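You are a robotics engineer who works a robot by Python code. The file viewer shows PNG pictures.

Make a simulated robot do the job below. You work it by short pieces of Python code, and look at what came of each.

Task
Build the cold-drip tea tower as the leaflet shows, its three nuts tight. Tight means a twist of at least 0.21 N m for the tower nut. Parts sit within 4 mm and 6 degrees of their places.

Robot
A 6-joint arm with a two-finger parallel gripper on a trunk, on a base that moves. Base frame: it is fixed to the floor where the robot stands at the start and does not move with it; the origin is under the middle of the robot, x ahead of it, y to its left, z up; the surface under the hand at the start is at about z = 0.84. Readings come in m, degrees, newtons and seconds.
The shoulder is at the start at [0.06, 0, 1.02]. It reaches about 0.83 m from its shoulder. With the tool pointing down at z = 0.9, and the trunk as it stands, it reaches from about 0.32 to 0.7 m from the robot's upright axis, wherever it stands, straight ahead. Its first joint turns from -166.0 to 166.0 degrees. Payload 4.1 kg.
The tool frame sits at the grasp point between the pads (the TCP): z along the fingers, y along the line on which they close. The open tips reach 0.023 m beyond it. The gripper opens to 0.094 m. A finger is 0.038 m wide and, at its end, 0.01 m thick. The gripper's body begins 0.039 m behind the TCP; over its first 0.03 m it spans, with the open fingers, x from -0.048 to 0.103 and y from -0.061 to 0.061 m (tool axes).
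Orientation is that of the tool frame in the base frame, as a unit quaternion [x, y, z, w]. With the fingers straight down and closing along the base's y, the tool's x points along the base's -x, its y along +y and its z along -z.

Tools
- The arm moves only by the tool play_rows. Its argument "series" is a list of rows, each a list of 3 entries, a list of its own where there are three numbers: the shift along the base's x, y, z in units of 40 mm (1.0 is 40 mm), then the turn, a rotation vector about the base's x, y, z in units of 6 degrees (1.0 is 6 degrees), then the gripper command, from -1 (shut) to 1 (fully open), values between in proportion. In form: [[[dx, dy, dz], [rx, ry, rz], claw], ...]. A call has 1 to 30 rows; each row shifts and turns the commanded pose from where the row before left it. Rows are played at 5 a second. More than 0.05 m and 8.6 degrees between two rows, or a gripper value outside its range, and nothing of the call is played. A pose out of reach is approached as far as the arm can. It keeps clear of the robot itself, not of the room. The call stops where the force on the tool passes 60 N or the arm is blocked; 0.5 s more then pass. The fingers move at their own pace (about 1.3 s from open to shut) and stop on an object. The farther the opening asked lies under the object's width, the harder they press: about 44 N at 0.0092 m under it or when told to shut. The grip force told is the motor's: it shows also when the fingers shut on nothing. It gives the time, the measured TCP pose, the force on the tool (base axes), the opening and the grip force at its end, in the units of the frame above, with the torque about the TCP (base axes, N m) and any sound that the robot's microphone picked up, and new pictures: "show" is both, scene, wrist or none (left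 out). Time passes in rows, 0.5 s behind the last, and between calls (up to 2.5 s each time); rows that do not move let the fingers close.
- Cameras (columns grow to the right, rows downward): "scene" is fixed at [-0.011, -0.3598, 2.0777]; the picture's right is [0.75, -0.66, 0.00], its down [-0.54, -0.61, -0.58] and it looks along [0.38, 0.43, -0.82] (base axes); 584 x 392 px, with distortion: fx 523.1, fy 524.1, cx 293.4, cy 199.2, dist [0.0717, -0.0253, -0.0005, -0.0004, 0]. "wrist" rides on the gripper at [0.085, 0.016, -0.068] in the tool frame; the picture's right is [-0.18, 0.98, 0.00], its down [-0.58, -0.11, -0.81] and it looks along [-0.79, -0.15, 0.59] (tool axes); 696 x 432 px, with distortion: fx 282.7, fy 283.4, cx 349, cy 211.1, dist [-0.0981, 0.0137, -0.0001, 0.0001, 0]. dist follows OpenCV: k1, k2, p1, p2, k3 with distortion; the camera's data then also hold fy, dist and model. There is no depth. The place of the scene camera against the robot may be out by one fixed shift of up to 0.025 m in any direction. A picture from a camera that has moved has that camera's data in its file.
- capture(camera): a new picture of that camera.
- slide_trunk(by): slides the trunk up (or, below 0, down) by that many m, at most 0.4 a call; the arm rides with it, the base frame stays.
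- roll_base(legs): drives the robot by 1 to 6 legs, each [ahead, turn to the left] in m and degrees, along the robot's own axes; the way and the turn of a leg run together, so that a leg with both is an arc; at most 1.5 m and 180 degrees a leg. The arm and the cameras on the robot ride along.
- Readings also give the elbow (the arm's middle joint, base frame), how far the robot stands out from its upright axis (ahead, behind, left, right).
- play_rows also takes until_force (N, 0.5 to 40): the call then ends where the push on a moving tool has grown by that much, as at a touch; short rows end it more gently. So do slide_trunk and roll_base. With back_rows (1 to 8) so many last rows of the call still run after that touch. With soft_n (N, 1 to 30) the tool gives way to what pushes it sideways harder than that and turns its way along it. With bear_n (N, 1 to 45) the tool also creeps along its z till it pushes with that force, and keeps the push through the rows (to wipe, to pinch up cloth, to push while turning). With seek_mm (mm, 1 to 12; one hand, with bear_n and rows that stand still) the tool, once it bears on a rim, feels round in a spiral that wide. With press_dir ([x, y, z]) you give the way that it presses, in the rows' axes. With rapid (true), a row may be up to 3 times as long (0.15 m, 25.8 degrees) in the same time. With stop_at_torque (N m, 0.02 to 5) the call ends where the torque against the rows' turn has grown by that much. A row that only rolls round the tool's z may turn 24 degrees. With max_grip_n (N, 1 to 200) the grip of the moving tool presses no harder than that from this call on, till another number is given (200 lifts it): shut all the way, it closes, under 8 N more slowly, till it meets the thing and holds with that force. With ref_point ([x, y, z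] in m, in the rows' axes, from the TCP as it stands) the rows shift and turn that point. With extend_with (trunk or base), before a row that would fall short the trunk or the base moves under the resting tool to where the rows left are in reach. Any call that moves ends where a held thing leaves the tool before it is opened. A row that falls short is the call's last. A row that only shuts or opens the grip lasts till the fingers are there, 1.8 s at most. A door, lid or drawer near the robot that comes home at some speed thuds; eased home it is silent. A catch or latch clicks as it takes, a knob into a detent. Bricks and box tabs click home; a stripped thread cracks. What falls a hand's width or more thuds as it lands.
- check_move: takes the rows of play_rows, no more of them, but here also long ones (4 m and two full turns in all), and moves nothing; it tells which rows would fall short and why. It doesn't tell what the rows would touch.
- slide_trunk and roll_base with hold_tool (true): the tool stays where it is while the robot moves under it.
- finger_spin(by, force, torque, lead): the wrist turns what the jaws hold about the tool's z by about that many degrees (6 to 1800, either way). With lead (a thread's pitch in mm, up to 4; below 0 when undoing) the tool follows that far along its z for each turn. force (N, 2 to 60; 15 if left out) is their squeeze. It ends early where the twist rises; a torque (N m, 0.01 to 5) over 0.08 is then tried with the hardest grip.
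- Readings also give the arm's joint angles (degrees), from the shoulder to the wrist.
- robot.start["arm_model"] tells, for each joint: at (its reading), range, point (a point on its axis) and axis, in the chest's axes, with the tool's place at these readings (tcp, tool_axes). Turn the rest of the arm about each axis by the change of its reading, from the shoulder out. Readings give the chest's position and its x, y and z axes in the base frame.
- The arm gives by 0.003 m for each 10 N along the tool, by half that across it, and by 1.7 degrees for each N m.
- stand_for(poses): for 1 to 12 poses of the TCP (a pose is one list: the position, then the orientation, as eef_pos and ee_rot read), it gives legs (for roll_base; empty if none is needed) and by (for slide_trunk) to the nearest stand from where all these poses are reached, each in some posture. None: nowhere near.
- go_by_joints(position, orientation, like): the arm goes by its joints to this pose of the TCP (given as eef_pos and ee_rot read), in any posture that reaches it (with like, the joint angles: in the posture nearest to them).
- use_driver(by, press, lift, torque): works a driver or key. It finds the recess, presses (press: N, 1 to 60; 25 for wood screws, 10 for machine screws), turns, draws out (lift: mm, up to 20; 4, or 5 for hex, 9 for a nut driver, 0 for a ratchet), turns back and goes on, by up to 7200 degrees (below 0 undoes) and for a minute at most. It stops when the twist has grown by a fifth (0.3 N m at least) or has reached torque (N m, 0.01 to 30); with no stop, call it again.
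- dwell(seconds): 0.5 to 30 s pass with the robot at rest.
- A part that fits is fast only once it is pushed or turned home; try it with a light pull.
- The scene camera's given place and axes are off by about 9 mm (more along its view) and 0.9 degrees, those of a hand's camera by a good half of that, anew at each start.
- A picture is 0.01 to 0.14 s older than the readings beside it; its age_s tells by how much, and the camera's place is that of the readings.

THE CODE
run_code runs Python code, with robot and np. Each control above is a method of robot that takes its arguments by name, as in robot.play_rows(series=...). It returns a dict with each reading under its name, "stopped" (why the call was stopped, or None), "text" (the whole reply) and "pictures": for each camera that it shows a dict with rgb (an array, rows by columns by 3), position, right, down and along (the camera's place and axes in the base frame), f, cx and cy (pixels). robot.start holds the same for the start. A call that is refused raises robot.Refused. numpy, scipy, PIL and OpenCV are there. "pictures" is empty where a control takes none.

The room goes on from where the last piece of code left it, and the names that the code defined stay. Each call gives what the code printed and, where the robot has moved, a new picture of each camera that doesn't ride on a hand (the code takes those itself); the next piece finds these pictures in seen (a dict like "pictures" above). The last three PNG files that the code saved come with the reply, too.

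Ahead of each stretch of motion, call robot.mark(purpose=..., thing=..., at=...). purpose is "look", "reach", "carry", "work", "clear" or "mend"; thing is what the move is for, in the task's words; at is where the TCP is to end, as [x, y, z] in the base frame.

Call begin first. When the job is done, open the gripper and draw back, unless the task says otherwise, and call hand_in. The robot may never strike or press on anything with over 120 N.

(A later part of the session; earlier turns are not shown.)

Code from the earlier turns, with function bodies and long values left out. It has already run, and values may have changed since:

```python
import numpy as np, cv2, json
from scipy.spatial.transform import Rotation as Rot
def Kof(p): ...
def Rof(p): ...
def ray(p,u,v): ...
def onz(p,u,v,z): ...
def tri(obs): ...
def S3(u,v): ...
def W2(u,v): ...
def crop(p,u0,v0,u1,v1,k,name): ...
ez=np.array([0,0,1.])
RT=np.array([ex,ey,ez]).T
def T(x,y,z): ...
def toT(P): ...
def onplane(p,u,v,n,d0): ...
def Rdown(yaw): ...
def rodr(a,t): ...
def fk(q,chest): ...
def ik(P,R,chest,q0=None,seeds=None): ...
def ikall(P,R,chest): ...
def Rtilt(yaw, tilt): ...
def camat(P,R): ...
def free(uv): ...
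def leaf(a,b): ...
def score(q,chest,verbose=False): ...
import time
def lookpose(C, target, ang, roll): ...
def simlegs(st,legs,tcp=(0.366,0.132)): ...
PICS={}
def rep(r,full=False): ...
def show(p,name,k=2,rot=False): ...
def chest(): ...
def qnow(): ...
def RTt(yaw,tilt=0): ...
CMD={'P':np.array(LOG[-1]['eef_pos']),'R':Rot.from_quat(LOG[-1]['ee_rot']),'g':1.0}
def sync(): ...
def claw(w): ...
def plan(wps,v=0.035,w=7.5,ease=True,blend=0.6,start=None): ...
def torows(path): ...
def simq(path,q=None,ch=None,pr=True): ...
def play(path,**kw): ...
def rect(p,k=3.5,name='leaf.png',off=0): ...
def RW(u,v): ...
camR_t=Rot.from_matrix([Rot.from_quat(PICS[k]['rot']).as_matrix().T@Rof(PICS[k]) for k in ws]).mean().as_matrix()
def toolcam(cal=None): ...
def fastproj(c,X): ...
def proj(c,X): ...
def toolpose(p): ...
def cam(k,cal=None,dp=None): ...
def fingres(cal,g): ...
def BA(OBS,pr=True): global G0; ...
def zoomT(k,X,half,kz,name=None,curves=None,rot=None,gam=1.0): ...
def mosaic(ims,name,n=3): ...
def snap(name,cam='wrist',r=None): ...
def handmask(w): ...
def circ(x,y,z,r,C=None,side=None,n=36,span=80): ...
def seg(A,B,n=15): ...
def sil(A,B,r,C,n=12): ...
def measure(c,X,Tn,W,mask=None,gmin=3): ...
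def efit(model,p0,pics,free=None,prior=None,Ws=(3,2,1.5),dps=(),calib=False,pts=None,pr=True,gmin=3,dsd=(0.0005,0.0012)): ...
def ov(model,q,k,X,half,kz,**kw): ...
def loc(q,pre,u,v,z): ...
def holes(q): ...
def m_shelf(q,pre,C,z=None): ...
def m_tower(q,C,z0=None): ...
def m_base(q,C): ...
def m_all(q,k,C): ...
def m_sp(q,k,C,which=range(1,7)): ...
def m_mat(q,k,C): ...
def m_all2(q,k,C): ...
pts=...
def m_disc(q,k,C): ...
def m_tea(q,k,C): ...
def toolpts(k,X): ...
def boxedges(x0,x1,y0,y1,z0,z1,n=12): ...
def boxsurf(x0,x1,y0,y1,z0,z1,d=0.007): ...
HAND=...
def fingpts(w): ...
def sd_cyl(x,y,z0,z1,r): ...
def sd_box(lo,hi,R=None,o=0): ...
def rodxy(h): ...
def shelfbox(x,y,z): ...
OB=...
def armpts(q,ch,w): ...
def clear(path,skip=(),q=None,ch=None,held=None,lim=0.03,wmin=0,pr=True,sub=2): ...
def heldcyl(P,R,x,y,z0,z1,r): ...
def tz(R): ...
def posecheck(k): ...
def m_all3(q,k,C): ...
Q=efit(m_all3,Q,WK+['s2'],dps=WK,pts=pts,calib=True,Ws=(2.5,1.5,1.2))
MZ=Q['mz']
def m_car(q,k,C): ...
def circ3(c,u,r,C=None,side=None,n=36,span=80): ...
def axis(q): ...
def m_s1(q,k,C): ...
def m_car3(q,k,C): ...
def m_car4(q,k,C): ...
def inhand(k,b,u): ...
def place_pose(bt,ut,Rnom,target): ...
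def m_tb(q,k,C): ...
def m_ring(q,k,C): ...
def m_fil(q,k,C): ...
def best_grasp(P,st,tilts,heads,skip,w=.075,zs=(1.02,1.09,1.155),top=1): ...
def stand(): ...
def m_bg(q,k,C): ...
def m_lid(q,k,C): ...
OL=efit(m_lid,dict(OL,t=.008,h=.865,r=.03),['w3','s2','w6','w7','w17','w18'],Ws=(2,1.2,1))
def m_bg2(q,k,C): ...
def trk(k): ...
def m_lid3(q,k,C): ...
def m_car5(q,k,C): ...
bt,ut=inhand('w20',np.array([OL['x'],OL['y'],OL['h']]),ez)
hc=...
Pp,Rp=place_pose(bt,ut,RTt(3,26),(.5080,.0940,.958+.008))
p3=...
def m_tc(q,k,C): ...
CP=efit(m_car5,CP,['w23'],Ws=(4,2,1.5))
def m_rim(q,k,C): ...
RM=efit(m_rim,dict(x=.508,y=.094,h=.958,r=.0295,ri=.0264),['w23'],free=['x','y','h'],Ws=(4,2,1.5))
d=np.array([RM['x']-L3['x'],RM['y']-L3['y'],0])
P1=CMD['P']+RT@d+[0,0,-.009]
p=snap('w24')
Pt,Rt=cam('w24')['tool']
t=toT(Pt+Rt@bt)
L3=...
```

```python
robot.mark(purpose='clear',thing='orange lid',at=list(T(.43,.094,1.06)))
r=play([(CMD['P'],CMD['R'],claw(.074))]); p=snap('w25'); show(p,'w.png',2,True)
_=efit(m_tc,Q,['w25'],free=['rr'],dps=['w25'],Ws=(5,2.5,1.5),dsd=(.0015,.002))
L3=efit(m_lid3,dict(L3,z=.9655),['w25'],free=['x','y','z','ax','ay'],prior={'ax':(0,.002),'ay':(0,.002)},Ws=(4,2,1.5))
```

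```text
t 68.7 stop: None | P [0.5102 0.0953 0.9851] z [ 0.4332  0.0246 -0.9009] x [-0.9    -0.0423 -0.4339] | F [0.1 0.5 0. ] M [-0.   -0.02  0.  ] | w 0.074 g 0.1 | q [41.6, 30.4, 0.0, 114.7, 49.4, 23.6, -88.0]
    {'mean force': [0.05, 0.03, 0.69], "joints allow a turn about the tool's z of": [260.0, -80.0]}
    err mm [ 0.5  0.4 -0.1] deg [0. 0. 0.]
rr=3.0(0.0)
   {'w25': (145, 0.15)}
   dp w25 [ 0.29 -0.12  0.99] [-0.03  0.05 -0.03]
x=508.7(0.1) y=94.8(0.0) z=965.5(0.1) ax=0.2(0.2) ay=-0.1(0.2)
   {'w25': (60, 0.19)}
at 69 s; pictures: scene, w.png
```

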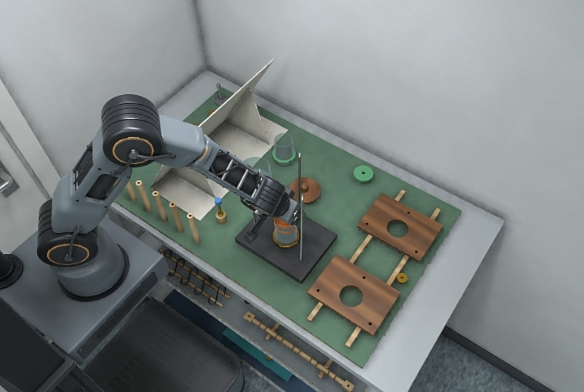

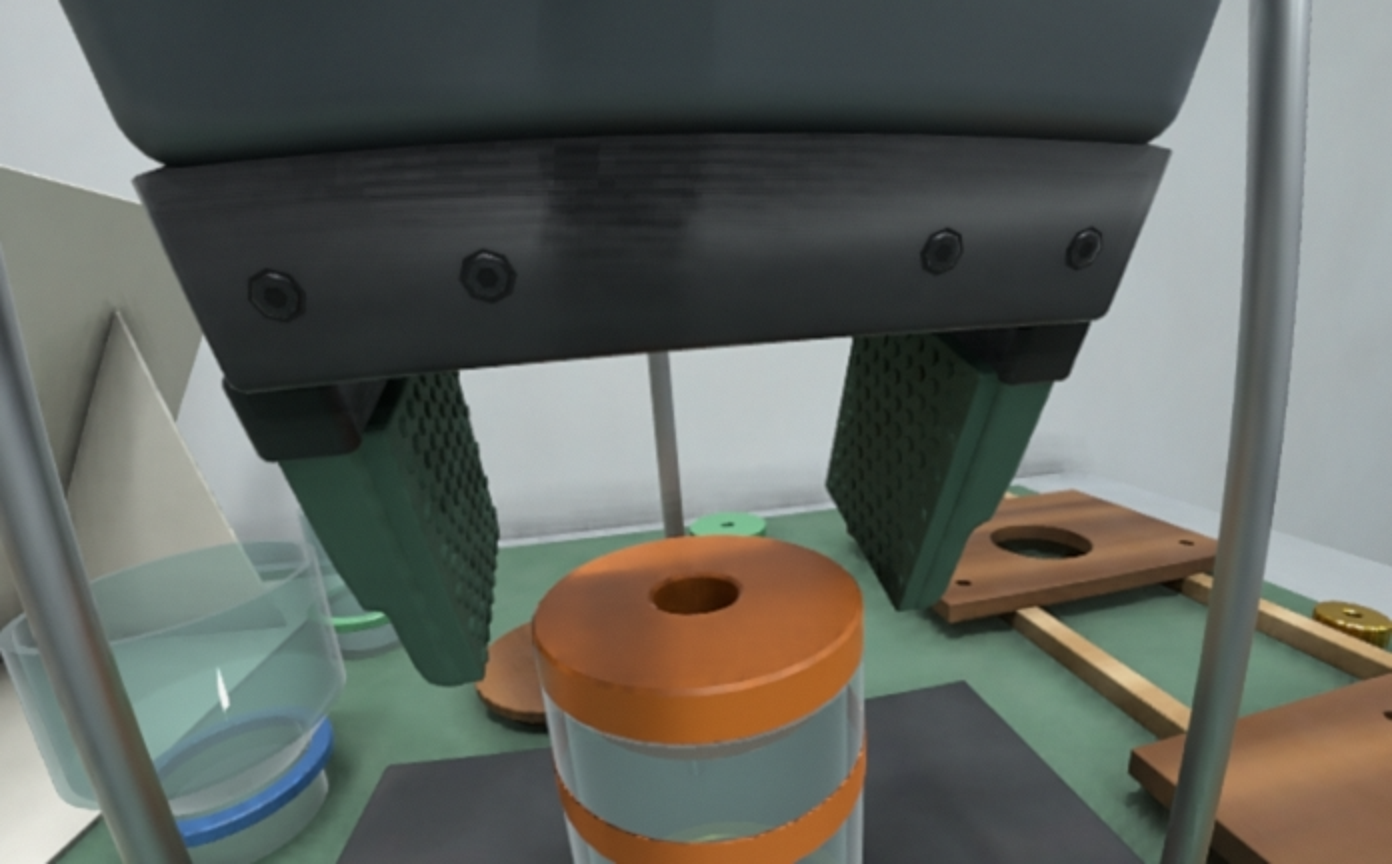

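```python
OB['car']=sd_cyl(.5083,.0945,.87,.966,.03); OB.pop('ol',None)
TL=52; SOFF=.009; HG=.062
def sp_pose(x,y,zb,hd,tl=TL,h=HG):
    hv=np.array([np.cos(np.radians(hd)),np.sin(np.radians(hd)),0]); return RT@(np.array([x,y,zb+h])-SOFF*hv),RTt(hd,tl)
def hv(hd): return T(np.cos(np.radians(hd)),np.sin(np.radians(hd)),0)
def evalpose(P,R,ch,skip,w=.03,sign=1):
    sh=toT(ch[0])+[.06,0,0]; t=toT(P-.177*tz(R)); bear=np.degrees(np.arctan2(t[1]-sh[1],t[0]-sh[0]))
    q,e=ik(P,R,ch,[-bear,20,110,sign*70,50,-sign*90]); X,rad,na=armpts(q,ch,w); d={n:(f(X)-rad)[:na+len(HAND)].min() for n,f in OB.items() if n not in skip}; n=min(d,key=d.get)
    return '%s e%.0f %s%.0f'%(q.round(0).astype(int).tolist(),e*1000,n,d[n]*1000)
for sx in(.065,-.03):
  for cz in(.92,1.0):
    ch=(T(sx,.364,cz),13.3); print('stand',sx,cz)
    for i,hd in((1,15),(2,0),(3,0)): print('  sp',i,evalpose(*sp_pose(Q['p%dx'%i],Q['p%dy'%i],MZ,hd),ch,['sp%d'%i],sign=-1))
    for h,hd,sg in(('A',5,1),('C',0,1),('B',-78,-1)):
        print('  rod',h,[evalpose(*sp_pose(*rodxy(h),zb,hd),ch,['rod'+h],sign=sg) for zb in(1.165,.872)])
```

```text
stand 0.065 0.92
  sp 1 [-62, -14, 147, -76, 37, 108] e12 sp28
  sp 2 [-60, -16, 147, -65, 49, 107] e25 sp13
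  sp 3 [-47, -23, 147, -52, 47, 85] e52 sp2-7
  rod A ['[61, 10, 66, 47, 80, -64] e0 rodC142', '[61, 15, 111, 67, 51, -110] e0 mat33']
  rod C ['[44, -15, 93, 37, 65, -49] e0 rodA136', '[44, -7, 137, 80, 34, -108] e0 mat33']
  rod B ['[17, 15, 59, -45, 78, 60] e0 rodC76', '[17, 19, 106, -67, 49, 106] e0 tank-13']
stand 0.065 1.0
  sp 1 [-63, 4, 147, -93, 38, 134] e27 sp219
  sp 2 [-61, 4, 147, -77, 48, 131] e40 sp1-3
  sp 3 [-51, 0, 147, -68, 45, 114] e72 sp2-7
  rod A ['[61, 7, 85, 50, 71, -75] e0 rodC142', '[61, 24, 115, 77, 48, -125] e0 mat33']
  rod C ['[44, -17, 109, 42, 54, -59] e0 rodA136', '[44, 6, 142, 105, 35, -139] e0 mat33']
  rod B ['[17, 11, 79, -48, 68, 71] e0 rodC76', '[17, 27, 110, -78, 45, 121] e0 tank-13']
stand -0.03 0.92
  sp 1 [-43, -5, 140, -100, 22, 119] e0 sp24
  sp 2 [-41, -8, 144, -89, 31, 117] e0 sp319
  sp 3 [-29, -14, 147, -87, 23, 107] e9 sp211
  rod A ['[51, 23, 48, 42, 77, -53] e0 rodC142', '[51, 24, 99, 66, 45, -100] e0 mat33']
  rod C ['[33, -1, 80, 31, 59, -39] e0 rodA136', '[33, 6, 123, 82, 26, -103] e0 mat33']
  rod B ['[14, 45, 13, -45, 89, 50] e10 rodC68', '[14, 34, 82, -60, 55, 97] e0 tank-13']
stand -0.03 1.0
  sp 1 [-43, 9, 143, -132, 30, 154] e0 sp24
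  sp 2 [-41, 7, 147, -117, 35, 150] e0 sp319
  sp 3 [-30, 4, 147, -113, 28, 138] e25 sp2-5
  rod A ['[51, 17, 71, 46, 65, -65] e0 rodC142', '[51, 31, 102, 78, 42, -116] e0 mat33']
  rod C ['[33, -4, 96, 36, 47, -49] e0 rodA136', '[33, 16, 127, 110, 27, -134] e0 mat33']
  rod B ['[14, 32, 48, -47, 76, 66] e0 rodC76', '[14, 41, 86, -68, 50, 109] e0 tank-13']
at 69 s; pictures: none, as the robot has not moved
```

```python
ims=[]
cb=boxedges(.066,.104,-.004,.036,-.09,-.048,8)
for s,w in(('s6','w6'),('s8','w8'),('s12','w12'),('s17','w17'),('s18','w18'),('s19','w19')):
    X=toolpts(w,[.07,.01,-.07])[0]
    ims.append(zoomT(s,X,22,12,gam=.6,curves=[toolpts(w,cb)]))
mosaic(ims,'a.png')
```

```text
at 69 s; pictures: a.png
```

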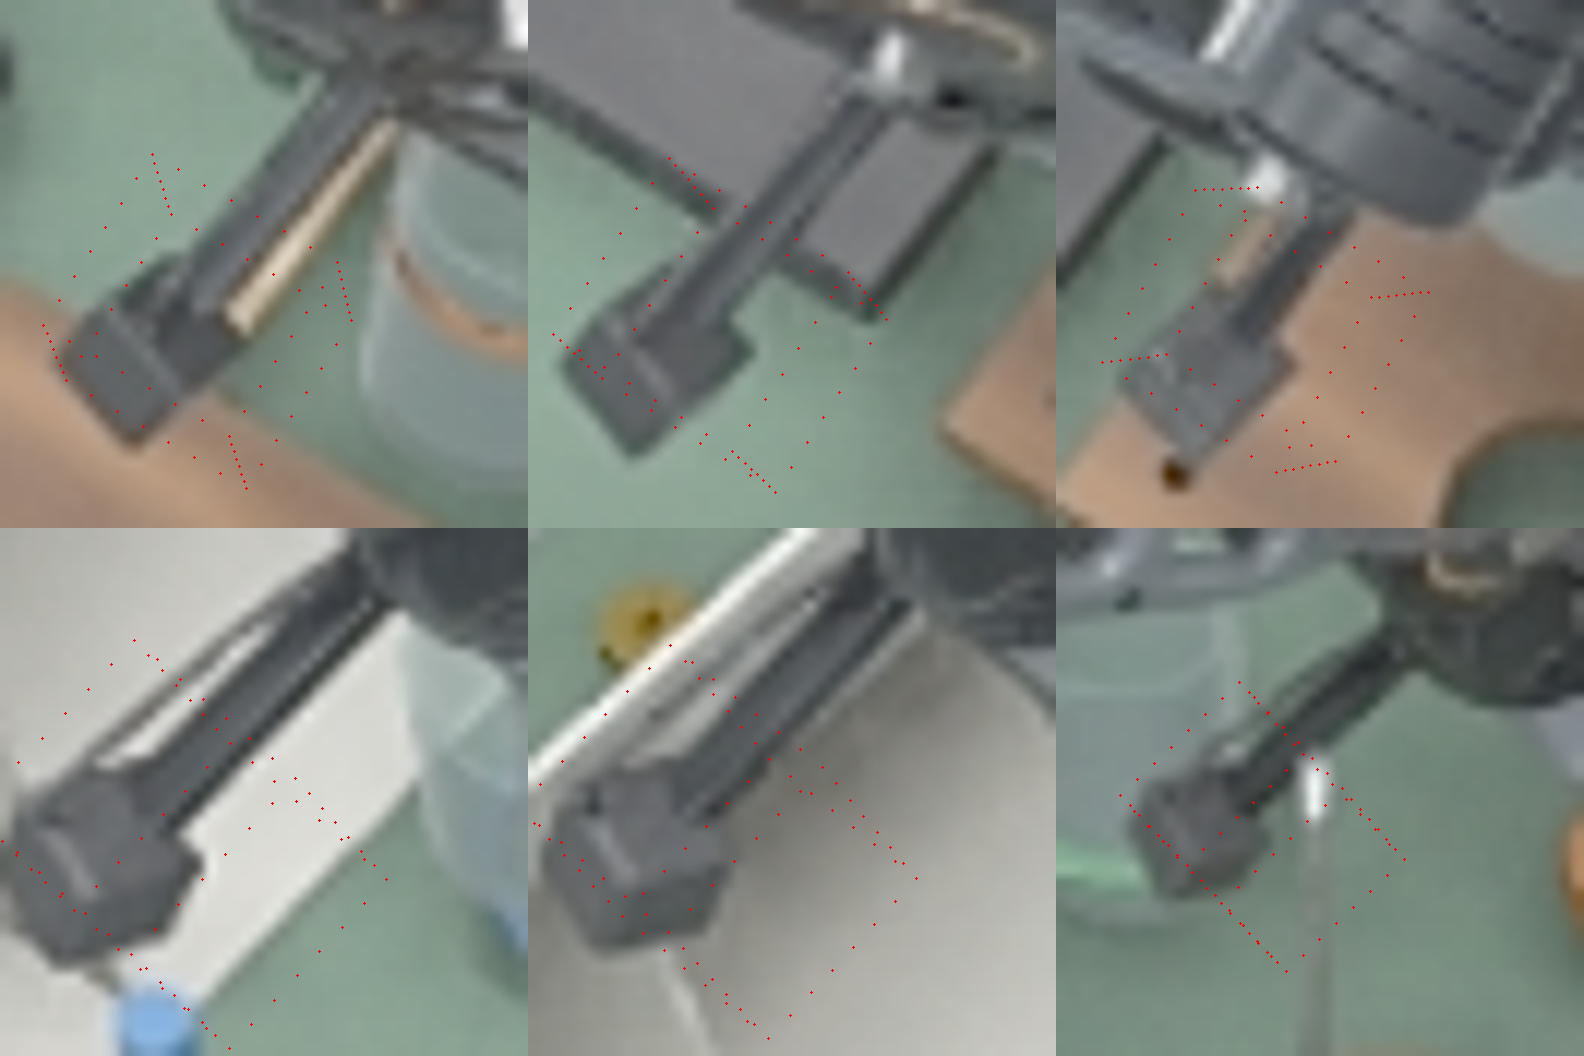

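```python
cube=boxsurf(-.013,.013,-.013,.013,-.026,0,.006)@camR_t.T+np.array([.085,.016,-.068])
strut=np.vstack([np.linspace([.09,.017,-.08],[.03,.006,-.098],12)+d for d in([0,.009,0],[0,-.009,0],[0,0,.008],[0,0,-.014])])
HAND=np.vstack([boxsurf(-.025,.025,-.049,.049,-.087,-.039),boxsurf(-.048,-.025,-.02,.02,-.087,-.048),cube,strut,
   np.array([(.038*np.cos(a),.038*np.sin(a),z) for a in np.linspace(0,6.28,28) for z in np.linspace(-.16,-.087,9)])])
cb=np.vstack([boxedges(-.013,.013,-.013,.013,-.026,0,8)@camR_t.T+np.array([.085,.016,-.068]),strut])
ims=[zoomT(s,toolpts(w,[.07,.01,-.07])[0],22,12,gam=.6,curves=[toolpts(w,cb)]) for s,w in(('s6','w6'),('s12','w12'),('s17','w17'))]
mosaic(ims,'a.png')
for sx in(-.06,-.1):
  for cz in(.95,1.02):
    ch=(T(sx,.364,cz),13.3); print('stand',sx,cz)
    for i,hd in((1,0),(2,0),(3,-5)): print('  sp',i,evalpose(*sp_pose(Q['p%dx'%i],Q['p%dy'%i],MZ,hd),ch,['sp%d'%i],sign=-1))
    for h,hd,sg in(('A',0,1),('C',0,1)):
        print('  rod',h,[evalpose(*sp_pose(*rodxy(h),zb,hd),ch,['rod'+h],sign=sg) for zb in(1.165,.872)])
for cz in(.95,1.02):
  ch=(T(.065,.364,cz),13.3)
  for hd in(-66,-70,-74):
    for h in(.062,.075): print(cz,hd,h,[evalpose(*sp_pose(*rodxy('B'),zb,hd,h=h),ch,['rodB'],sign=-1) for zb in(1.165,1.0,.872)])
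```

```text
stand -0.06 0.95
  sp 1 [-45, 7, 133, -93, 34, 126] e0 sp218
  sp 2 [-37, 1, 141, -104, 29, 130] e0 sp319
  sp 3 [-28, -3, 146, -109, 27, 133] e0 sp214
  rod A ['[47, 22, 55, 39, 67, -50] e0 rodC137', '[47, 28, 98, 72, 37, -101] e0 car38']
  rod C ['[31, 2, 81, 30, 53, -40] e0 rodA136', '[31, 13, 120, 91, 24, -112] e0 car37']
stand -0.06 1.02
  sp 1 [-45, 19, 135, -111, 37, 148] e0 sp218
  sp 2 [-37, 14, 143, -126, 35, 156] e0 sp319
  sp 3 [-28, 11, 147, -131, 35, 159] e2 sp212
  rod A ['[47, 19, 72, 43, 57, -61] e0 rodC137', '[47, 35, 100, 85, 35, -117] e0 car38']
  rod C ['[31, 1, 95, 36, 43, -49] e0 rodA136', '[31, 22, 122, 115, 27, -138] e0 car37']
stand -0.1 0.95
  sp 1 [-41, 12, 127, -95, 31, 124] e0 sp218
  sp 2 [-32, 6, 135, -106, 26, 129] e0 sp319
  sp 3 [-24, 3, 139, -112, 25, 133] e0 sp214
  rod A ['[43, 31, 42, 36, 69, -45] e0 rodC137', '[43, 32, 90, 69, 36, -95] e0 car38']
  rod C ['[28, 9, 73, 28, 53, -36] e0 rodA136', '[28, 19, 112, 88, 22, -106] e0 car37']
stand -0.1 1.02
  sp 1 [-41, 22, 129, -113, 34, 145] e0 sp218
  sp 2 [-32, 18, 136, -128, 32, 154] e0 sp319
  sp 3 [-24, 15, 140, -134, 33, 158] e0 sp214
  rod A ['[43, 25, 63, 40, 57, -55] e0 rodC137', '[43, 39, 93, 82, 33, -110] e0 car38']
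  rod C ['[28, 7, 87, 33, 42, -44] e0 rodA136', '[28, 27, 114, 113, 24, -133] e0 car37']
0.95 -66 0.062 ['[19, 8, 74, -40, 63, 54] e0 rodC68', '[19, 8, 103, -56, 44, 80] e0 rodC14', '[19, 18, 113, -79, 36, 110] e0 car-11']
0.95 -66 0.075 ['[19, 8, 71, -39, 65, 52] e0 rodC76', '[19, 7, 101, -54, 45, 77] e0 rodC14', '[19, 16, 113, -76, 36, 106] e0 car-5']
0.95 -70 0.062 ['[18, 9, 72, -42, 67, 58] e0 rodC75', '[18, 9, 101, -56, 48, 83] e0 rodC16', '[18, 19, 112, -76, 39, 110] e0 car-8']
0.95 -70 0.075 ['[18, 10, 69, -42, 68, 56] e0 rodC82', '[18, 9, 99, -55, 49, 81] e0 rodC16', '[18, 17, 111, -74, 40, 107] e0 car-3']
0.95 -74 0.062 ['[18, 11, 70, -44, 70, 61] e0 rodC82', '[18, 11, 99, -57, 52, 86] e0 rodC20', '[18, 20, 110, -74, 43, 111] e0 car-6']
0.95 -74 0.075 ['[18, 12, 67, -44, 72, 59] e0 rodC88', '[18, 10, 97, -55, 53, 84] e0 rodC20', '[18, 19, 109, -72, 44, 108] e0 tank-0']
1.02 -66 0.062 ['[19, 6, 89, -45, 54, 64] e0 rodC68', '[19, 12, 110, -67, 38, 95] e0 rodC14', '[19, 26, 116, -94, 35, 128] e0 car-11']
1.02 -66 0.075 ['[19, 6, 86, -44, 56, 62] e0 rodC76', '[19, 11, 108, -65, 39, 92] e0 rodC14', '[19, 24, 115, -92, 35, 125] e0 car-5']
1.02 -70 0.062 ['[18, 7, 87, -47, 58, 68] e0 rodC75', '[18, 14, 108, -66, 42, 97] e0 rodC16', '[18, 27, 114, -89, 38, 127] e0 car-8']
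1.02 -70 0.075 ['[18, 8, 85, -46, 59, 66] e0 rodC82', '[18, 13, 107, -64, 43, 94] e0 rodC16', '[18, 25, 114, -87, 38, 124] e0 car-3']
1.02 -74 0.062 ['[18, 9, 85, -48, 62, 71] e0 rodC82', '[18, 15, 106, -65, 46, 99] e0 rodC20', '[18, 28, 112, -85, 41, 126] e0 car-6']
1.02 -74 0.075 ['[18, 9, 83, -47, 63, 69] e0 rodC88', '[18, 14, 105, -63, 47, 96] e0 rodC20', '[18, 27, 112, -83, 41, 123] e0 tank-0']
at 69 s; pictures: a.png
```

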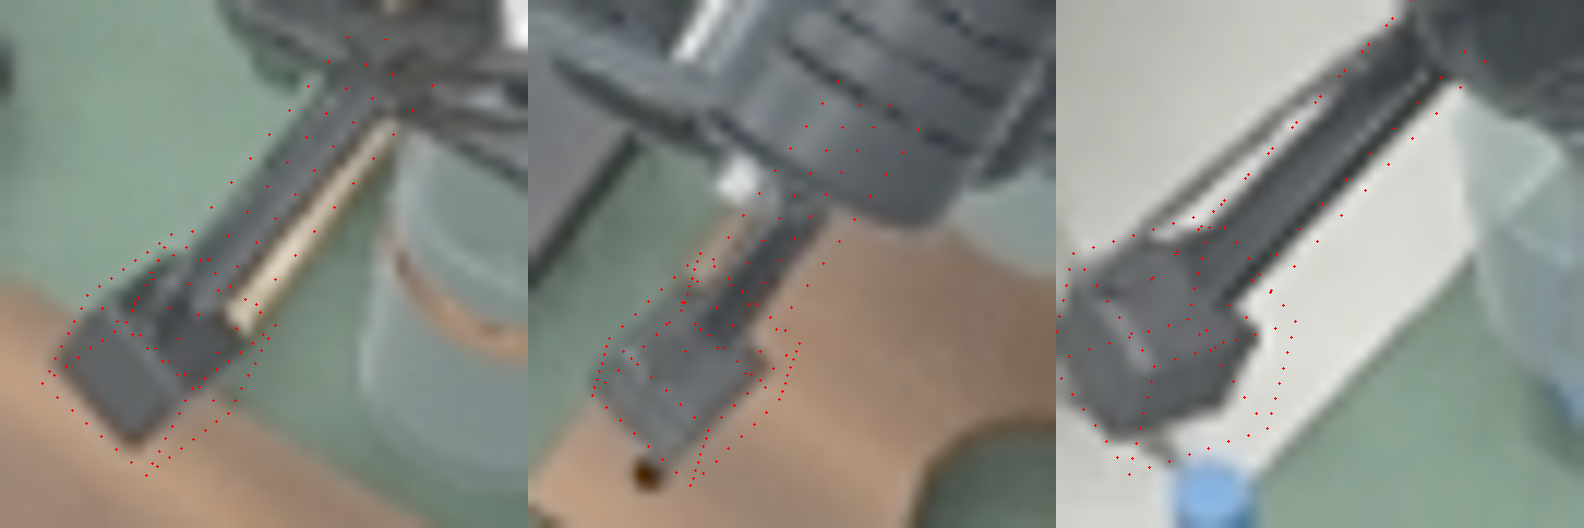

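```python
def sp_round(i,h,hdp,hdr,hg,ch,start,q0,tl=TL,show_=True):
    x,y=Q['p%dx'%i],Q['p%dy'%i]; Pg,Rg=sp_pose(x,y,MZ,hdp,tl,hg); pre=Pg-.045*hv(hdp)+[0,0,.02]; g=claw(.036)
    p1=plan([(T(.35,.30,1.06),RTt(0,38),g),(T(.335,y-.03,1.05),RTt(hdp,46),g),(pre,Rg,g)],v=.04,blend=1.3,start=start); qs,_=clear(p1,q=q0,ch=ch)
    p2=plan([(Pg,Rg,None)],v=.015,start=p1[-1]); qs,_=clear(p2,q=qs[-1],ch=ch)
    hc=heldcyl(Pg,Rg,x,y,MZ,MZ+.125,.008); Pi,Ri=sp_pose(*rodxy(h),1.165,hdr,tl,hg); Pe,_=sp_pose(*rodxy(h),.872,hdr,tl,hg)
    p3=plan([(Pg+T(-.01,0,.15),Rg,None),(T(.36,.33,1.17+hg),RTt(0,tl),None),(Pi+[0,0,.025],Ri,None),(Pi,Ri,None)],v=.04,blend=1.2,start=(Pg,Rg,-1)); qs,_=clear(p3,q=qs[-1],ch=ch,held=hc,skip=['sp%d'%i],wmin=.016)
    p4=plan([(Pe,Ri,None)],v=.02,start=p3[-1]); qs,_=clear(p4,q=qs[-1],ch=ch,skip=['sp%d'%i],wmin=.03)
for sx,cz in((-.06,.92),(-.08,.92),(-.08,.88)):
    print(sx,cz); ch=(T(sx,.364,cz),13.3); st=(T(.495+sx-.065,.094,1.025),CMD['R'],claw(.074)); q0,_=ik(st[0],st[1],ch,qnow()); print(q0)
    sp_round(1,'A',0,0,.043,ch,st,q0)
    print(evalpose(*sp_pose(Q['p2x'],Q['p2y'],MZ,0,h=.043),ch,['sp2'],sign=-1),evalpose(*sp_pose(Q['p3x'],Q['p3y'],MZ,0,h=.115),ch,['sp3'],sign=-1),evalpose(*sp_pose(*rodxy('C'),.872,0,h=.043),ch,['rodC']))
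    for tl in(48,52): print('B',tl,[evalpose(*sp_pose(*rodxy('B'),zb,0,tl,.115),(T(.065,.364,cz),13.3),['rodB']) for zb in(1.18,1.0,.872)])
```

```text
-0.06 0.92
[ 43.0866   5.4003  98.031   21.2655  59.9516 -53.8718]
n 17 maxerr 0.0 qmin [-52. -26. 101. -82.  38. -53.] qmax [ 42.   2. 137.  22.  58. 118.] maxstep [10.  6.  6. 12.  3. 15.] end [-52.  -2. 137. -82.  39. 118.]
   clear: sp1 10@14 finger, sp2 17@14 finger
n 5 maxerr 0.0 qmin [-51.  -1. 133. -90.  34. 118.] qmax [-45.   6. 137. -83.  38. 122.] maxstep [2. 2. 1. 2. 1. 1.] end [-45.   6. 133. -90.  34. 122.]
   clear: sp1 9@4 hand, mat 14@4 finger, sp2 18@4 hand
n 22 maxerr 0.0 qmin [-46. -27.  46. -85.  34. -49.] qmax [ 47.  25. 132.  38.  72. 116.] maxstep [ 9.  7. 10. 10.  3. 13.] end [ 47.  23.  51.  38.  69. -49.]
   clear: rodA 13@21 held, sp2 19@0 hand, mat 19@0 held
n 16 maxerr 0.0 qmin [ 47.  19.  54.  38.  38. -99.] qmax [ 47.  27.  97.  70.  67. -50.] maxstep [0. 2. 6. 3. 3. 4.] end [ 47.  27.  97.  70.  38. -99.]
   clear: rodA 12@3 finger, base 15@15 finger, mat 20@15 hand, car 22@14 finger
[-37, -1, 140, -100, 29, 126] e0 sp319 [-25, -16, 140, -71, 21, 86] e0 sp435 [31, 12, 119, 87, 24, -107] e0 mat20
B 48 ['[42, 21, 36, 30, 84, -34] e0 rodC121', '[42, 6, 89, 39, 52, -57] e0 rodA23', '[42, 10, 106, 54, 37, -79] e0 rodA23']
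B 52 ['[42, 17, 44, 33, 78, -37] e0 rodC113', '[42, 5, 92, 44, 49, -62] e0 rodA23', '[42, 9, 109, 63, 37, -87] e0 car22']
-0.08 0.92
[ 43.0866   5.4003  98.031   21.2655  59.9516 -53.8718]
n 17 maxerr 0.0 qmin [-49. -23. 101. -83.  36. -52.] qmax [ 41.   3. 135.  22.  58. 117.] maxstep [ 9.  5.  5. 12.  3. 16.] end [-49.   0. 135. -83.  37. 117.]
   clear: sp1 10@14 finger, sp2 17@14 finger
n 5 maxerr 0.0 qmin [-48.   1. 130. -91.  32. 117.] qmax [-43.   8. 134. -84.  36. 121.] maxstep [2. 2. 1. 2. 1. 1.] end [-43.   8. 130. -91.  32. 121.]
   clear: sp1 9@4 hand, mat 14@4 finger, sp2 18@4 hand
n 22 maxerr 0.0 qmin [-44. -24.  39. -86.  33. -46.] qmax [ 45.  29. 129.  36.  73. 115.] maxstep [ 8.  8. 12. 11.  4. 13.] end [ 45.  28.  45.  36.  70. -46.]
   clear: rodA 13@21 held, sp2 19@0 hand, mat 19@0 held
n 16 maxerr 0.0 qmin [ 45.  21.  48.  37.  37. -96.] qmax [ 45.  29.  94.  69.  68. -47.] maxstep [0. 2. 6. 3. 4. 4.] end [ 45.  29.  94.  69.  37. -96.]
   clear: rodA 12@3 finger, base 15@15 finger, mat 20@15 hand, car 22@14 finger
[-34, 2, 137, -101, 27, 125] e0 sp319 [-24, -13, 137, -72, 19, 86] e0 sp435 [29, 15, 115, 86, 23, -104] e0 mat20
B 48 ['[42, 21, 36, 30, 84, -34] e0 rodC121', '[42, 6, 89, 39, 52, -57] e0 rodA23', '[42, 10, 106, 54, 37, -79] e0 rodA23']
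B 52 ['[42, 17, 44, 33, 78, -37] e0 rodC113', '[42, 5, 92, 44, 49, -62] e0 rodA23', '[42, 9, 109, 63, 37, -87] e0 car22']
-0.08 0.88
[ 43.086    4.8937  91.8483  20.066   66.2117 -51.2257]
n 17 maxerr 0.0 qmin [-49. -23.  95. -73.  38. -50.] qmax [ 41.   2. 132.  21.  65. 104.] maxstep [ 9.  5.  5. 11.  3. 14.] end [-49.  -5. 132. -73.  38. 104.]
   clear: sp1 10@14 finger, sp2 17@14 finger
n 5 maxerr 0.0 qmin [-48.  -4. 127. -80.  33. 105.] qmax [-43.   3. 131. -74.  38. 108.] maxstep [2. 2. 1. 2. 1. 1.] end [-43.   3. 127. -80.  33. 108.]
   clear: sp1 9@4 hand, mat 14@4 finger, sp2 18@4 hand
n 22 maxerr 0.0062 qmin [-44. -22.  13. -74.  34. -38.] qmax [ 45.  41. 126.  34.  85. 101.] maxstep [ 8. 11. 17.  9.  6. 11.] end [ 45.  41.  13.  34.  85. -35.]
   clear: rodA 13@21 held, sp2 19@0 hand, mat 19@0 held
n 16 maxerr 0.0 qmin [ 45.  21.  28.  35.  39. -87.] qmax [ 45.  34.  91.  62.  78. -40.] maxstep [ 0.  5. 12.  3.  6.  4.] end [ 45.  26.  91.  62.  39. -87.]
   clear: rodA 12@2 finger, base 15@15 finger, mat 20@15 hand, car 22@14 finger
[-34, -4, 135, -85, 27, 107] e0 sp319 [-24, -16, 133, -54, 23, 67] e0 sp435 [29, 11, 113, 71, 24, -88] e0 mat20
B 48 ['[42, 31, 13, 30, 93, -27] e11 sp699', '[42, 6, 82, 36, 58, -52] e0 rodA23', '[42, 8, 102, 48, 42, -71] e0 rodA23']
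B 52 ['[42, 31, 13, 32, 91, -28] e4 sp699', '[42, 5, 85, 41, 54, -56] e0 rodA23', '[42, 7, 104, 56, 40, -78] e0 car22']
at 69 s; pictures: none, as the robot has not moved
```

```python
P=CMD['P']+T(-.015,0,.05)
robot.mark(purpose='clear',thing='orange lid',at=list(P))
r=play(plan([(P,RTt(0,28),claw(.06))],v=.025))
robot.mark(purpose='reach',thing='spacer',at=list(sp_pose(Q['p1x'],Q['p1y'],MZ,0,h=.043)[0]))
r=rep(robot.roll_base(legs=[[-.135,0]])); snap('w26')
r=rep(robot.slide_trunk(by=-.22,hold_tool=True)); sync(); print(stand(),chest()); snap('w27'); snap('s27','scene'); show(PICS['w27'],'w.png',2,True)
```

```text
t 70.0 stop: None | P [0.494  0.0947 1.0357] z [ 0.4709  0.0011 -0.8822] x [-0.8822 -0.0053 -0.4709] | F [ 0.  -0.4 -1.2] M [0.01 0.02 0.05] | w 0.0601 g 0.1 | q [43.5, 21.6, 0.0, 118.5, 46.8, 26.4, -83.6]
    {"joints allow a turn about the tool's z of": [250.0, -90.0]}
    err mm [-0.7 -0.2  0.5] deg [-0.09 -0.09  0.3 ]
t 71.5 stop: None | P [0.3611 0.0951 1.036 ] z [ 0.4728  0.0028 -0.8812] x [-0.8812 -0.0049 -0.4728] | F [ 0.3 -0.7 -0.6] M [-0.   -0.02  0.01] | w 0.0601 g 0.0 | q [43.4, 21.6, 0.0, 118.5, 46.9, 26.5, -83.6]
t 75.2 stop: None | P [0.3616 0.0954 1.0363] z [ 0.4711  0.0031 -0.8821] x [-0.8821 -0.0048 -0.4711] | F [-0.4 -0.  -0.5] M [ 0.03  0.   -0.01] | w 0.0601 g 0.0 | q [43.4, 3.8, 0.0, 100.2, 22.8, 57.0, -52.8]
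(np.float64(-0.06820412576977655), np.float64(0.3622050900083825), np.float64(0.3276698371198119)) (array([-0.1497,  0.3368,  0.9291]), np.float64(13.627669837119813))
at 75 s; pictures: scene, w.png
```

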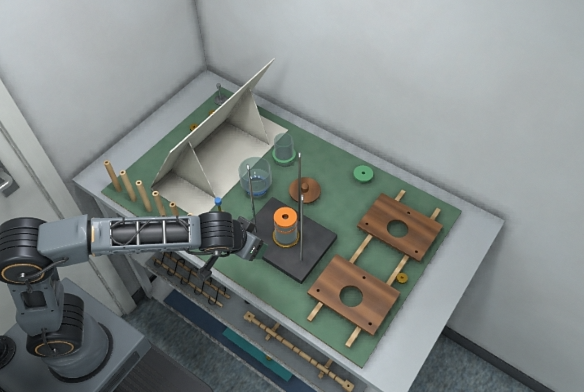

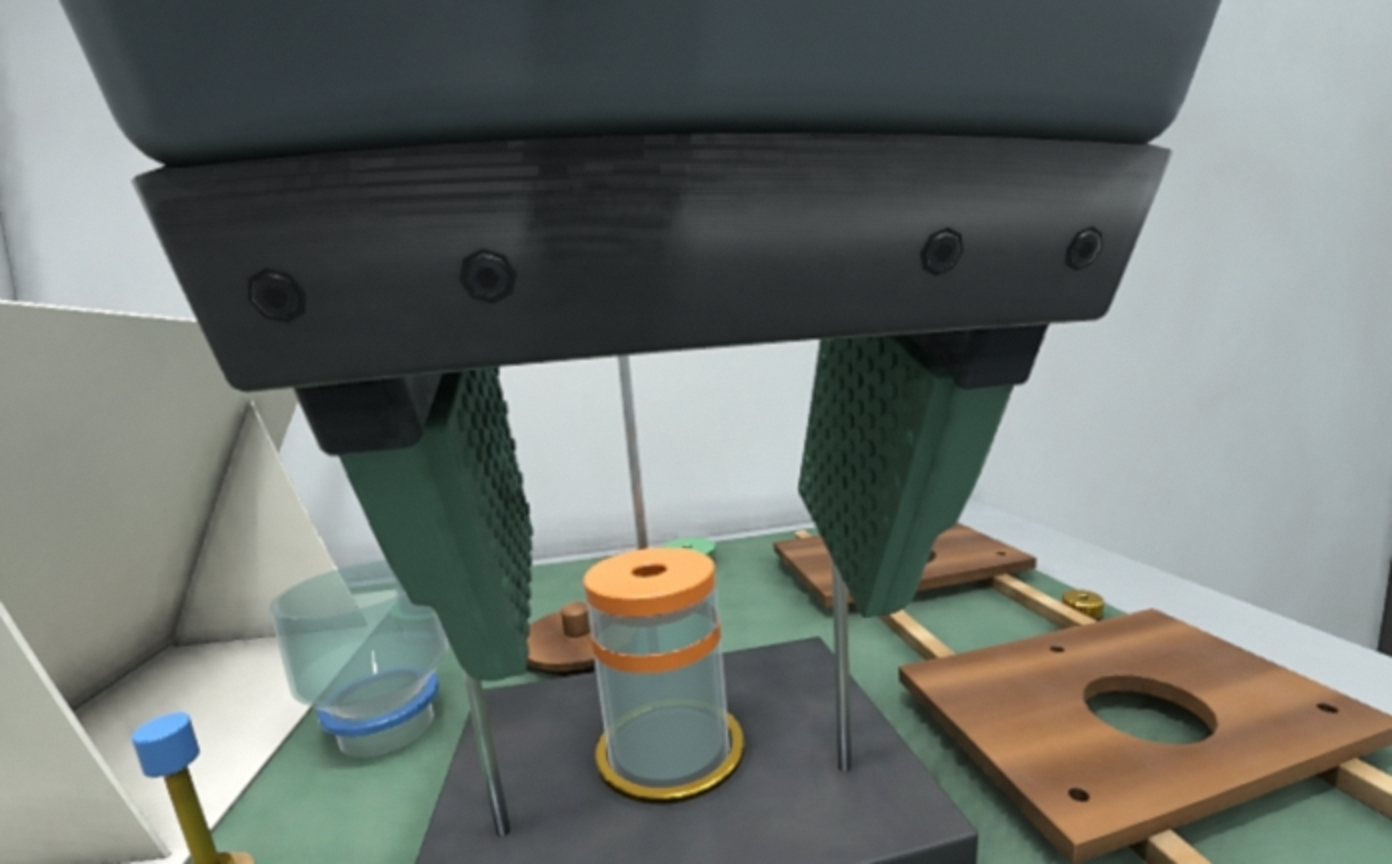

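```python
def m_all4(q,k,C):
    if k in('w8','w27','w26'): return m_tower(q,C)+m_base(q,C)[:4]+m_shelf(q,'1',C)+m_shelf(q,'2',C)
    if k in('w13','w23','w25'): return m_tower(q,C)+m_base(q,C)[1:4]+m_shelf(q,'2',C)
    if k in('w17','w18'): return m_bg(q,k,C)
    return m_all3(q,k,C)
WK=['w0','w1','w2','w3','w4','w5','w6','w8','w13','w17','w18','w23','w26','w27']
_=efit(m_all4,Q,['w26','w27'],free=['rr'],dps=['w26','w27'],Ws=(4,2),dsd=(.001,.002),pr=False)
t0=time.time(); Q=efit(m_all4,Q,WK+['s2'],dps=WK,pts=pts,calib=True,Ws=(1.5,1.2),dsd=(.0008,.0015)); MZ=Q['mz']; print(time.time()-t0)
```

```text
cal [-0.8662  4.7141  9.1939] [-0.0207 -0.6717 -0.0092] [13.3529  2.8846 14.0763] [ 0.5774 -0.0819  0.5179] camtool [ 0.0752  0.0135 -0.0657]
tx=507.7(0.3) ty=94.3(0.1) ta=-8.2(0.6) hf=34.9(0.1) hy=74.9(0.1) hb=61.9(0.1) bz=870.6(0.4) tz=1152.4(0.5) rr=2.9(0.0) bf=84.0(0.1) bb=84.5(0.1) bw=109.4(0.1) gh=5.8(0.2) go=35.3(0.1) gi=30.8(0.1) 1x=459.9(0.3) 1y=-138.7(0.2) 1a=-6.3(0.6) 2x=700.6(0.4) 2y=-137.8(0.2) 2a=-6.7(0.7) sz=870.9(0.4) R=28.8(0.0) rh=3.6(0.0) sf=54.9(0.1) sb=79.8(0.1) sw=94.6(0.1) mx=330.3(0.4) my=-250.2(0.3) ma=-5.2(0.6) mz=848.1(0.4) ml=880.0(0.6) mw=540.5(0.4) pz=972.4(0.4) pr=7.7(0.0) pb=3.3(0.1) lx0=422.9(0.4) lx1=841.8(0.7) ly0=368.8(0.5) ly1=369.8(0.5) lz=1113.0(0.5) p1x=372.2(0.4) p1y=589.9(0.5) p2x=371.7(0.3) p2y=529.7(0.3) p3x=371.3(0.3) p3y=469.7(0.3) p4x=370.6(0.3) p4y=409.8(0.2) p5x=370.2(0.3) p5y=349.7(0.2) p6x=369.8(0.3) p6y=289.7(0.2)
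   {'w0': (427, 0.1), 'w1': (471, 0.12), 'w2': (145, 0.17), 'w3': (361, 0.1), 'w4': (100, 0.29), 'w5': (78, 0.13), 'w6': (143, 0.1), 'w8': (200, 0.15), 'w13': (170, 0.16), 'w17': (236, 0.13), 'w18': (218, 0.1), 'w23': (166, 0.12), 'w26': (241, 0.09), 'w27': (243, 0.1), 's2': (835, 0.13)}
   dp w0 [0.13 0.08 0.1 ] [0.   0.   0.01]
   dp w1 [-0.13  0.36 -0.24] [-0.01 -0.02  0.01]
   dp w2 [-0.1  -0.29  0.41] [-0.01 -0.03 -0.05]
   dp w3 [-0.2   0.33 -0.26] [ 0.01 -0.01 -0.02]
   dp w4 [ 0.47  0.14 -0.28] [ 0.04 -0.01 -0.01]
   dp w5 [ 0.29 -0.06 -0.17] [0.02 0.   0.02]
   dp w6 [-0.25  0.5  -0.06] [-0.02  0.02  0.05]
   dp w8 [-0.19 -0.71  0.71] [ 0.04  0.   -0.  ]
   dp w13 [ 0.15  0.43 -0.04] [-0.07  0.04 -0.06]
   dp w17 [-0.25 -0.35  0.  ] [-0.01 -0.    0.02]
   dp w18 [-0.31 -0.5  -0.04] [ 0.03 -0.04 -0.01]
   dp w23 [ 0.31 -0.1   0.39] [-0.04  0.02  0.01]
   dp w26 [ 0.05 -0.08 -0.36] [ 0.01 -0.01  0.01]
   dp w27 [ 0.03  0.25 -0.16] [ 0.   -0.05  0.03]
267.7081401348114
at 75 s; pictures: none, as the robot has not moved
```

```python
for h in 'ABC': OB['rod'+h]=sd_cyl(*rodxy(h),.87,1.153,.003)
i=1; x,y=Q['p1x'],Q['p1y']; Pg,Rg=sp_pose(x,y,MZ,0,52,.044); pre=Pg-.042*hv(0)+[0,0,.022]; g=claw(.036)
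p1=plan([(T(.35,.30,1.055),RTt(0,38),g),(T(.325,y-.035,1.03),RTt(0,46),g),(pre,Rg,g)],v=.036,blend=1.3); qs,_=clear(p1)
print(robot.check_move(series=torows(p1+[(Pg,Rg,g)]))['text'])
```

```text
n 18 maxerr 0.0 qmin [-50. -25. 103. -84.  35. -52.] qmax [ 42.   1. 136.  23.  56. 119.] maxstep [ 8.  5.  5. 11.  3. 15.] end [-50.   0. 136. -84.  37. 119.]
   clear: sp1 11@15 finger, sp2 14@15 finger
every row is in reach
at 75 s; pictures: scene
```

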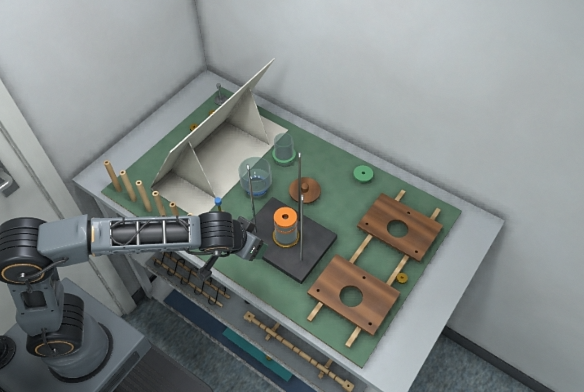

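```python
p1=plan([(T(.35,.30,1.055),RTt(0,38),g),(T(.318,y-.02,1.025),RTt(0,46),g),(pre,Rg,g)],v=.034,blend=1.1); qs,_=clear(p1)
robot.mark(purpose='reach',thing='spacer',at=list(Pg))
r=play(p1); p=snap('w28'); snap('s28','scene'); show(p,'w.png',2,True); posecheck('w28')
STAND=[1,2,3,4,5,6]
def m_sps(q,k,C):
    cs=[]
    for i in STAND:
        x,y=q['p%dx'%i],q['p%dy'%i]; cs+=sil((x,y,q['mz']+.004),(x,y,q['pz']-.003),q['pr'],C,24)+[circ(x,y,q['mz'],q['pr'],C,'near',n=14,span=55)]
    return cs
_=efit(m_sps,Q,['w28'],free=['pr'],dps=['w28'],Ws=(6,3,1.5),dsd=(.0015,.002)); e=trk('w28')
```

```text
n 19 maxerr 0.0 qmin [-50. -26. 103. -84.  35. -52.] qmax [ 42.   1. 136.  23.  56. 119.] maxstep [ 8.  5.  5. 11.  3. 14.] end [-50.   0. 136. -84.  37. 119.]
   clear: sp1 15@16 finger, sp2 22@16 finger
t 79.5 stop: None | P [0.321  0.5896 0.9126] z [ 0.789   0.0012 -0.6144] x [-0.6144 -0.0016 -0.789 ] | F [0.6 0.2 0.8] M [ 0.01  0.03 -0.01] | w 0.0364 g 0.2 | q [-49.7, 0.4, 0.0, 136.2, -84.9, 37.3, 119.7]
    {"joints allow a turn about the tool's z of": [50.0, -290.0]}
    err mm [-0.1 -0.3 -1.5] deg [-0.03 -0.09  0.11]
w28 cam-derived minus eef mm [-0.1 -0.5 -1.6] fk minus eef [0.6 0.1 0. ]
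pr=7.9(0.0)
   {'w28': (243, 0.16)}
   dp w28 [ 1.49  0.21 -0.56] [-0.08 -0.03 -0.01]
true-cmd mm [ 1.3 -0.4 -2.8] deg [-0.07 -0.04  0.08] true [0.3225 0.5895 0.9113]
at 79 s; pictures: scene, w.png
```

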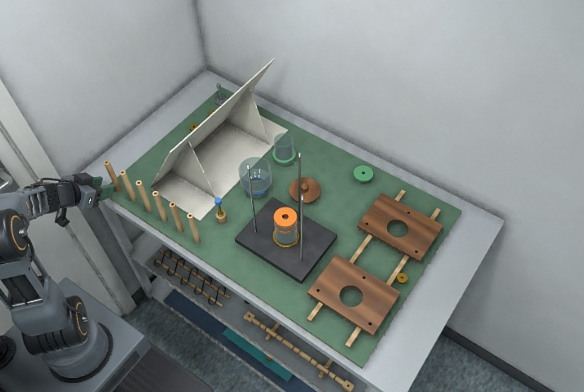

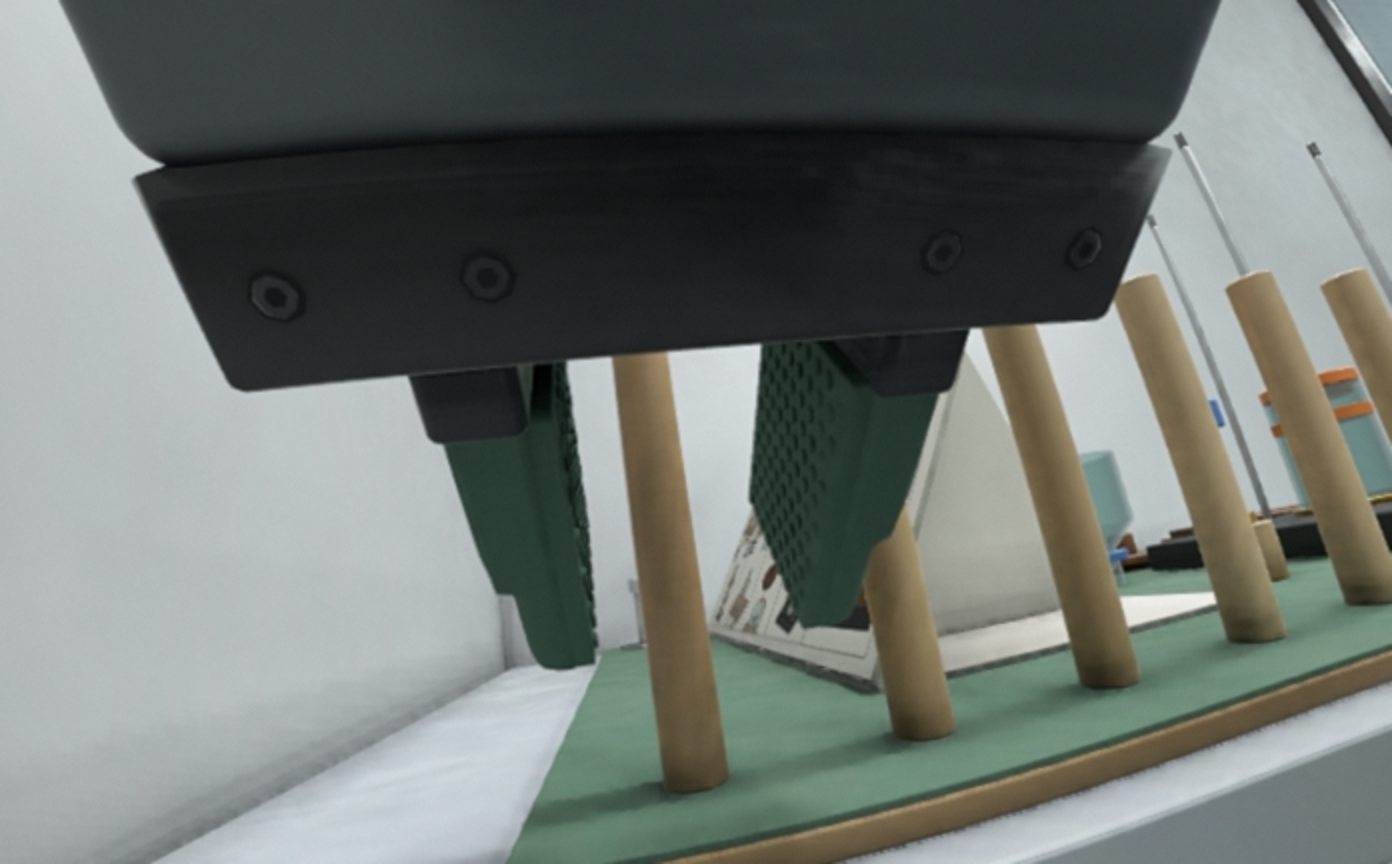

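```python
r=play(plan([(Pg-e,Rg,None)],v=.014)+[(Pg-e,Rg,-1.0)],max_grip_n=30); p=snap('w29'); show(p,'w.png',2,True); posecheck('w29')
STAND=[2,3,4,5,6]
_=efit(m_sps,Q,['w29'],free=['pr'],dps=['w29'],Ws=(6,3,1.5),dsd=(.0015,.002)); e=trk('w29')
def m_tube(q,k,C):
    b=np.array([q['x'],q['y'],q['z']]); u=axis(q)
    return sil(b+.001*u,b+.124*u,q['r'],C,70)+[circ3(b,u,q['r'],C,'near',n=24,span=60)]
TB=efit(m_tube,dict(x=x,y=y,z=MZ,ax=0,ay=0,r=.0079),['w29'],free=['x','y','z','ax','ay'],prior={'x':(x,.0005),'ax':(0,.0005)},Ws=(5,2.5,1.5))
print(inhand('w29',np.array([TB['x'],TB['y'],TB['z']]),axis(TB)))
```

```text
t 81.9 stop: None | P [0.3611 0.5894 0.8937] z [ 0.789   0.0012 -0.6144] x [-0.6144 -0.0016 -0.789 ] | F [-0.4  0.1  1.2] M [-0.04 -0.02 -0.01] | w 0.0153 g 27.2 | q [-44.2, 7.5, 0.0, 131.8, -92.5, 33.5, 124.1]
    {"joints allow a turn about the tool's z of": [40.0, -290.0]}
    err mm [-0.7 -0.8 -1.3] deg [-0.03 -0.09  0.11]
w29 cam-derived minus eef mm [ 0.3 -0.2 -1.3] fk minus eef [ 1.   0.3 -0.5]
pr=7.8(0.0)
   {'w29': (129, 0.19)}
   dp w29 [ 2.2  -0.35 -1.01] [ 0.01 -0.06 -0.09]
true-cmd mm [ 1.6 -1.2 -2.9] deg [-0.05 -0.08 -0.04] true [0.3634 0.589  0.892 ]
x=372.5(0.4) y=589.0(0.2) z=848.1(0.1) ax=-0.0(0.5) ay=0.3(1.8)
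   {'w29': (19, 0.14)}
(array([0.0291, 0.    , 0.0342]), array([-0.7888,  0.002 , -0.6147]))
at 82 s; pictures: scene, w.png
```

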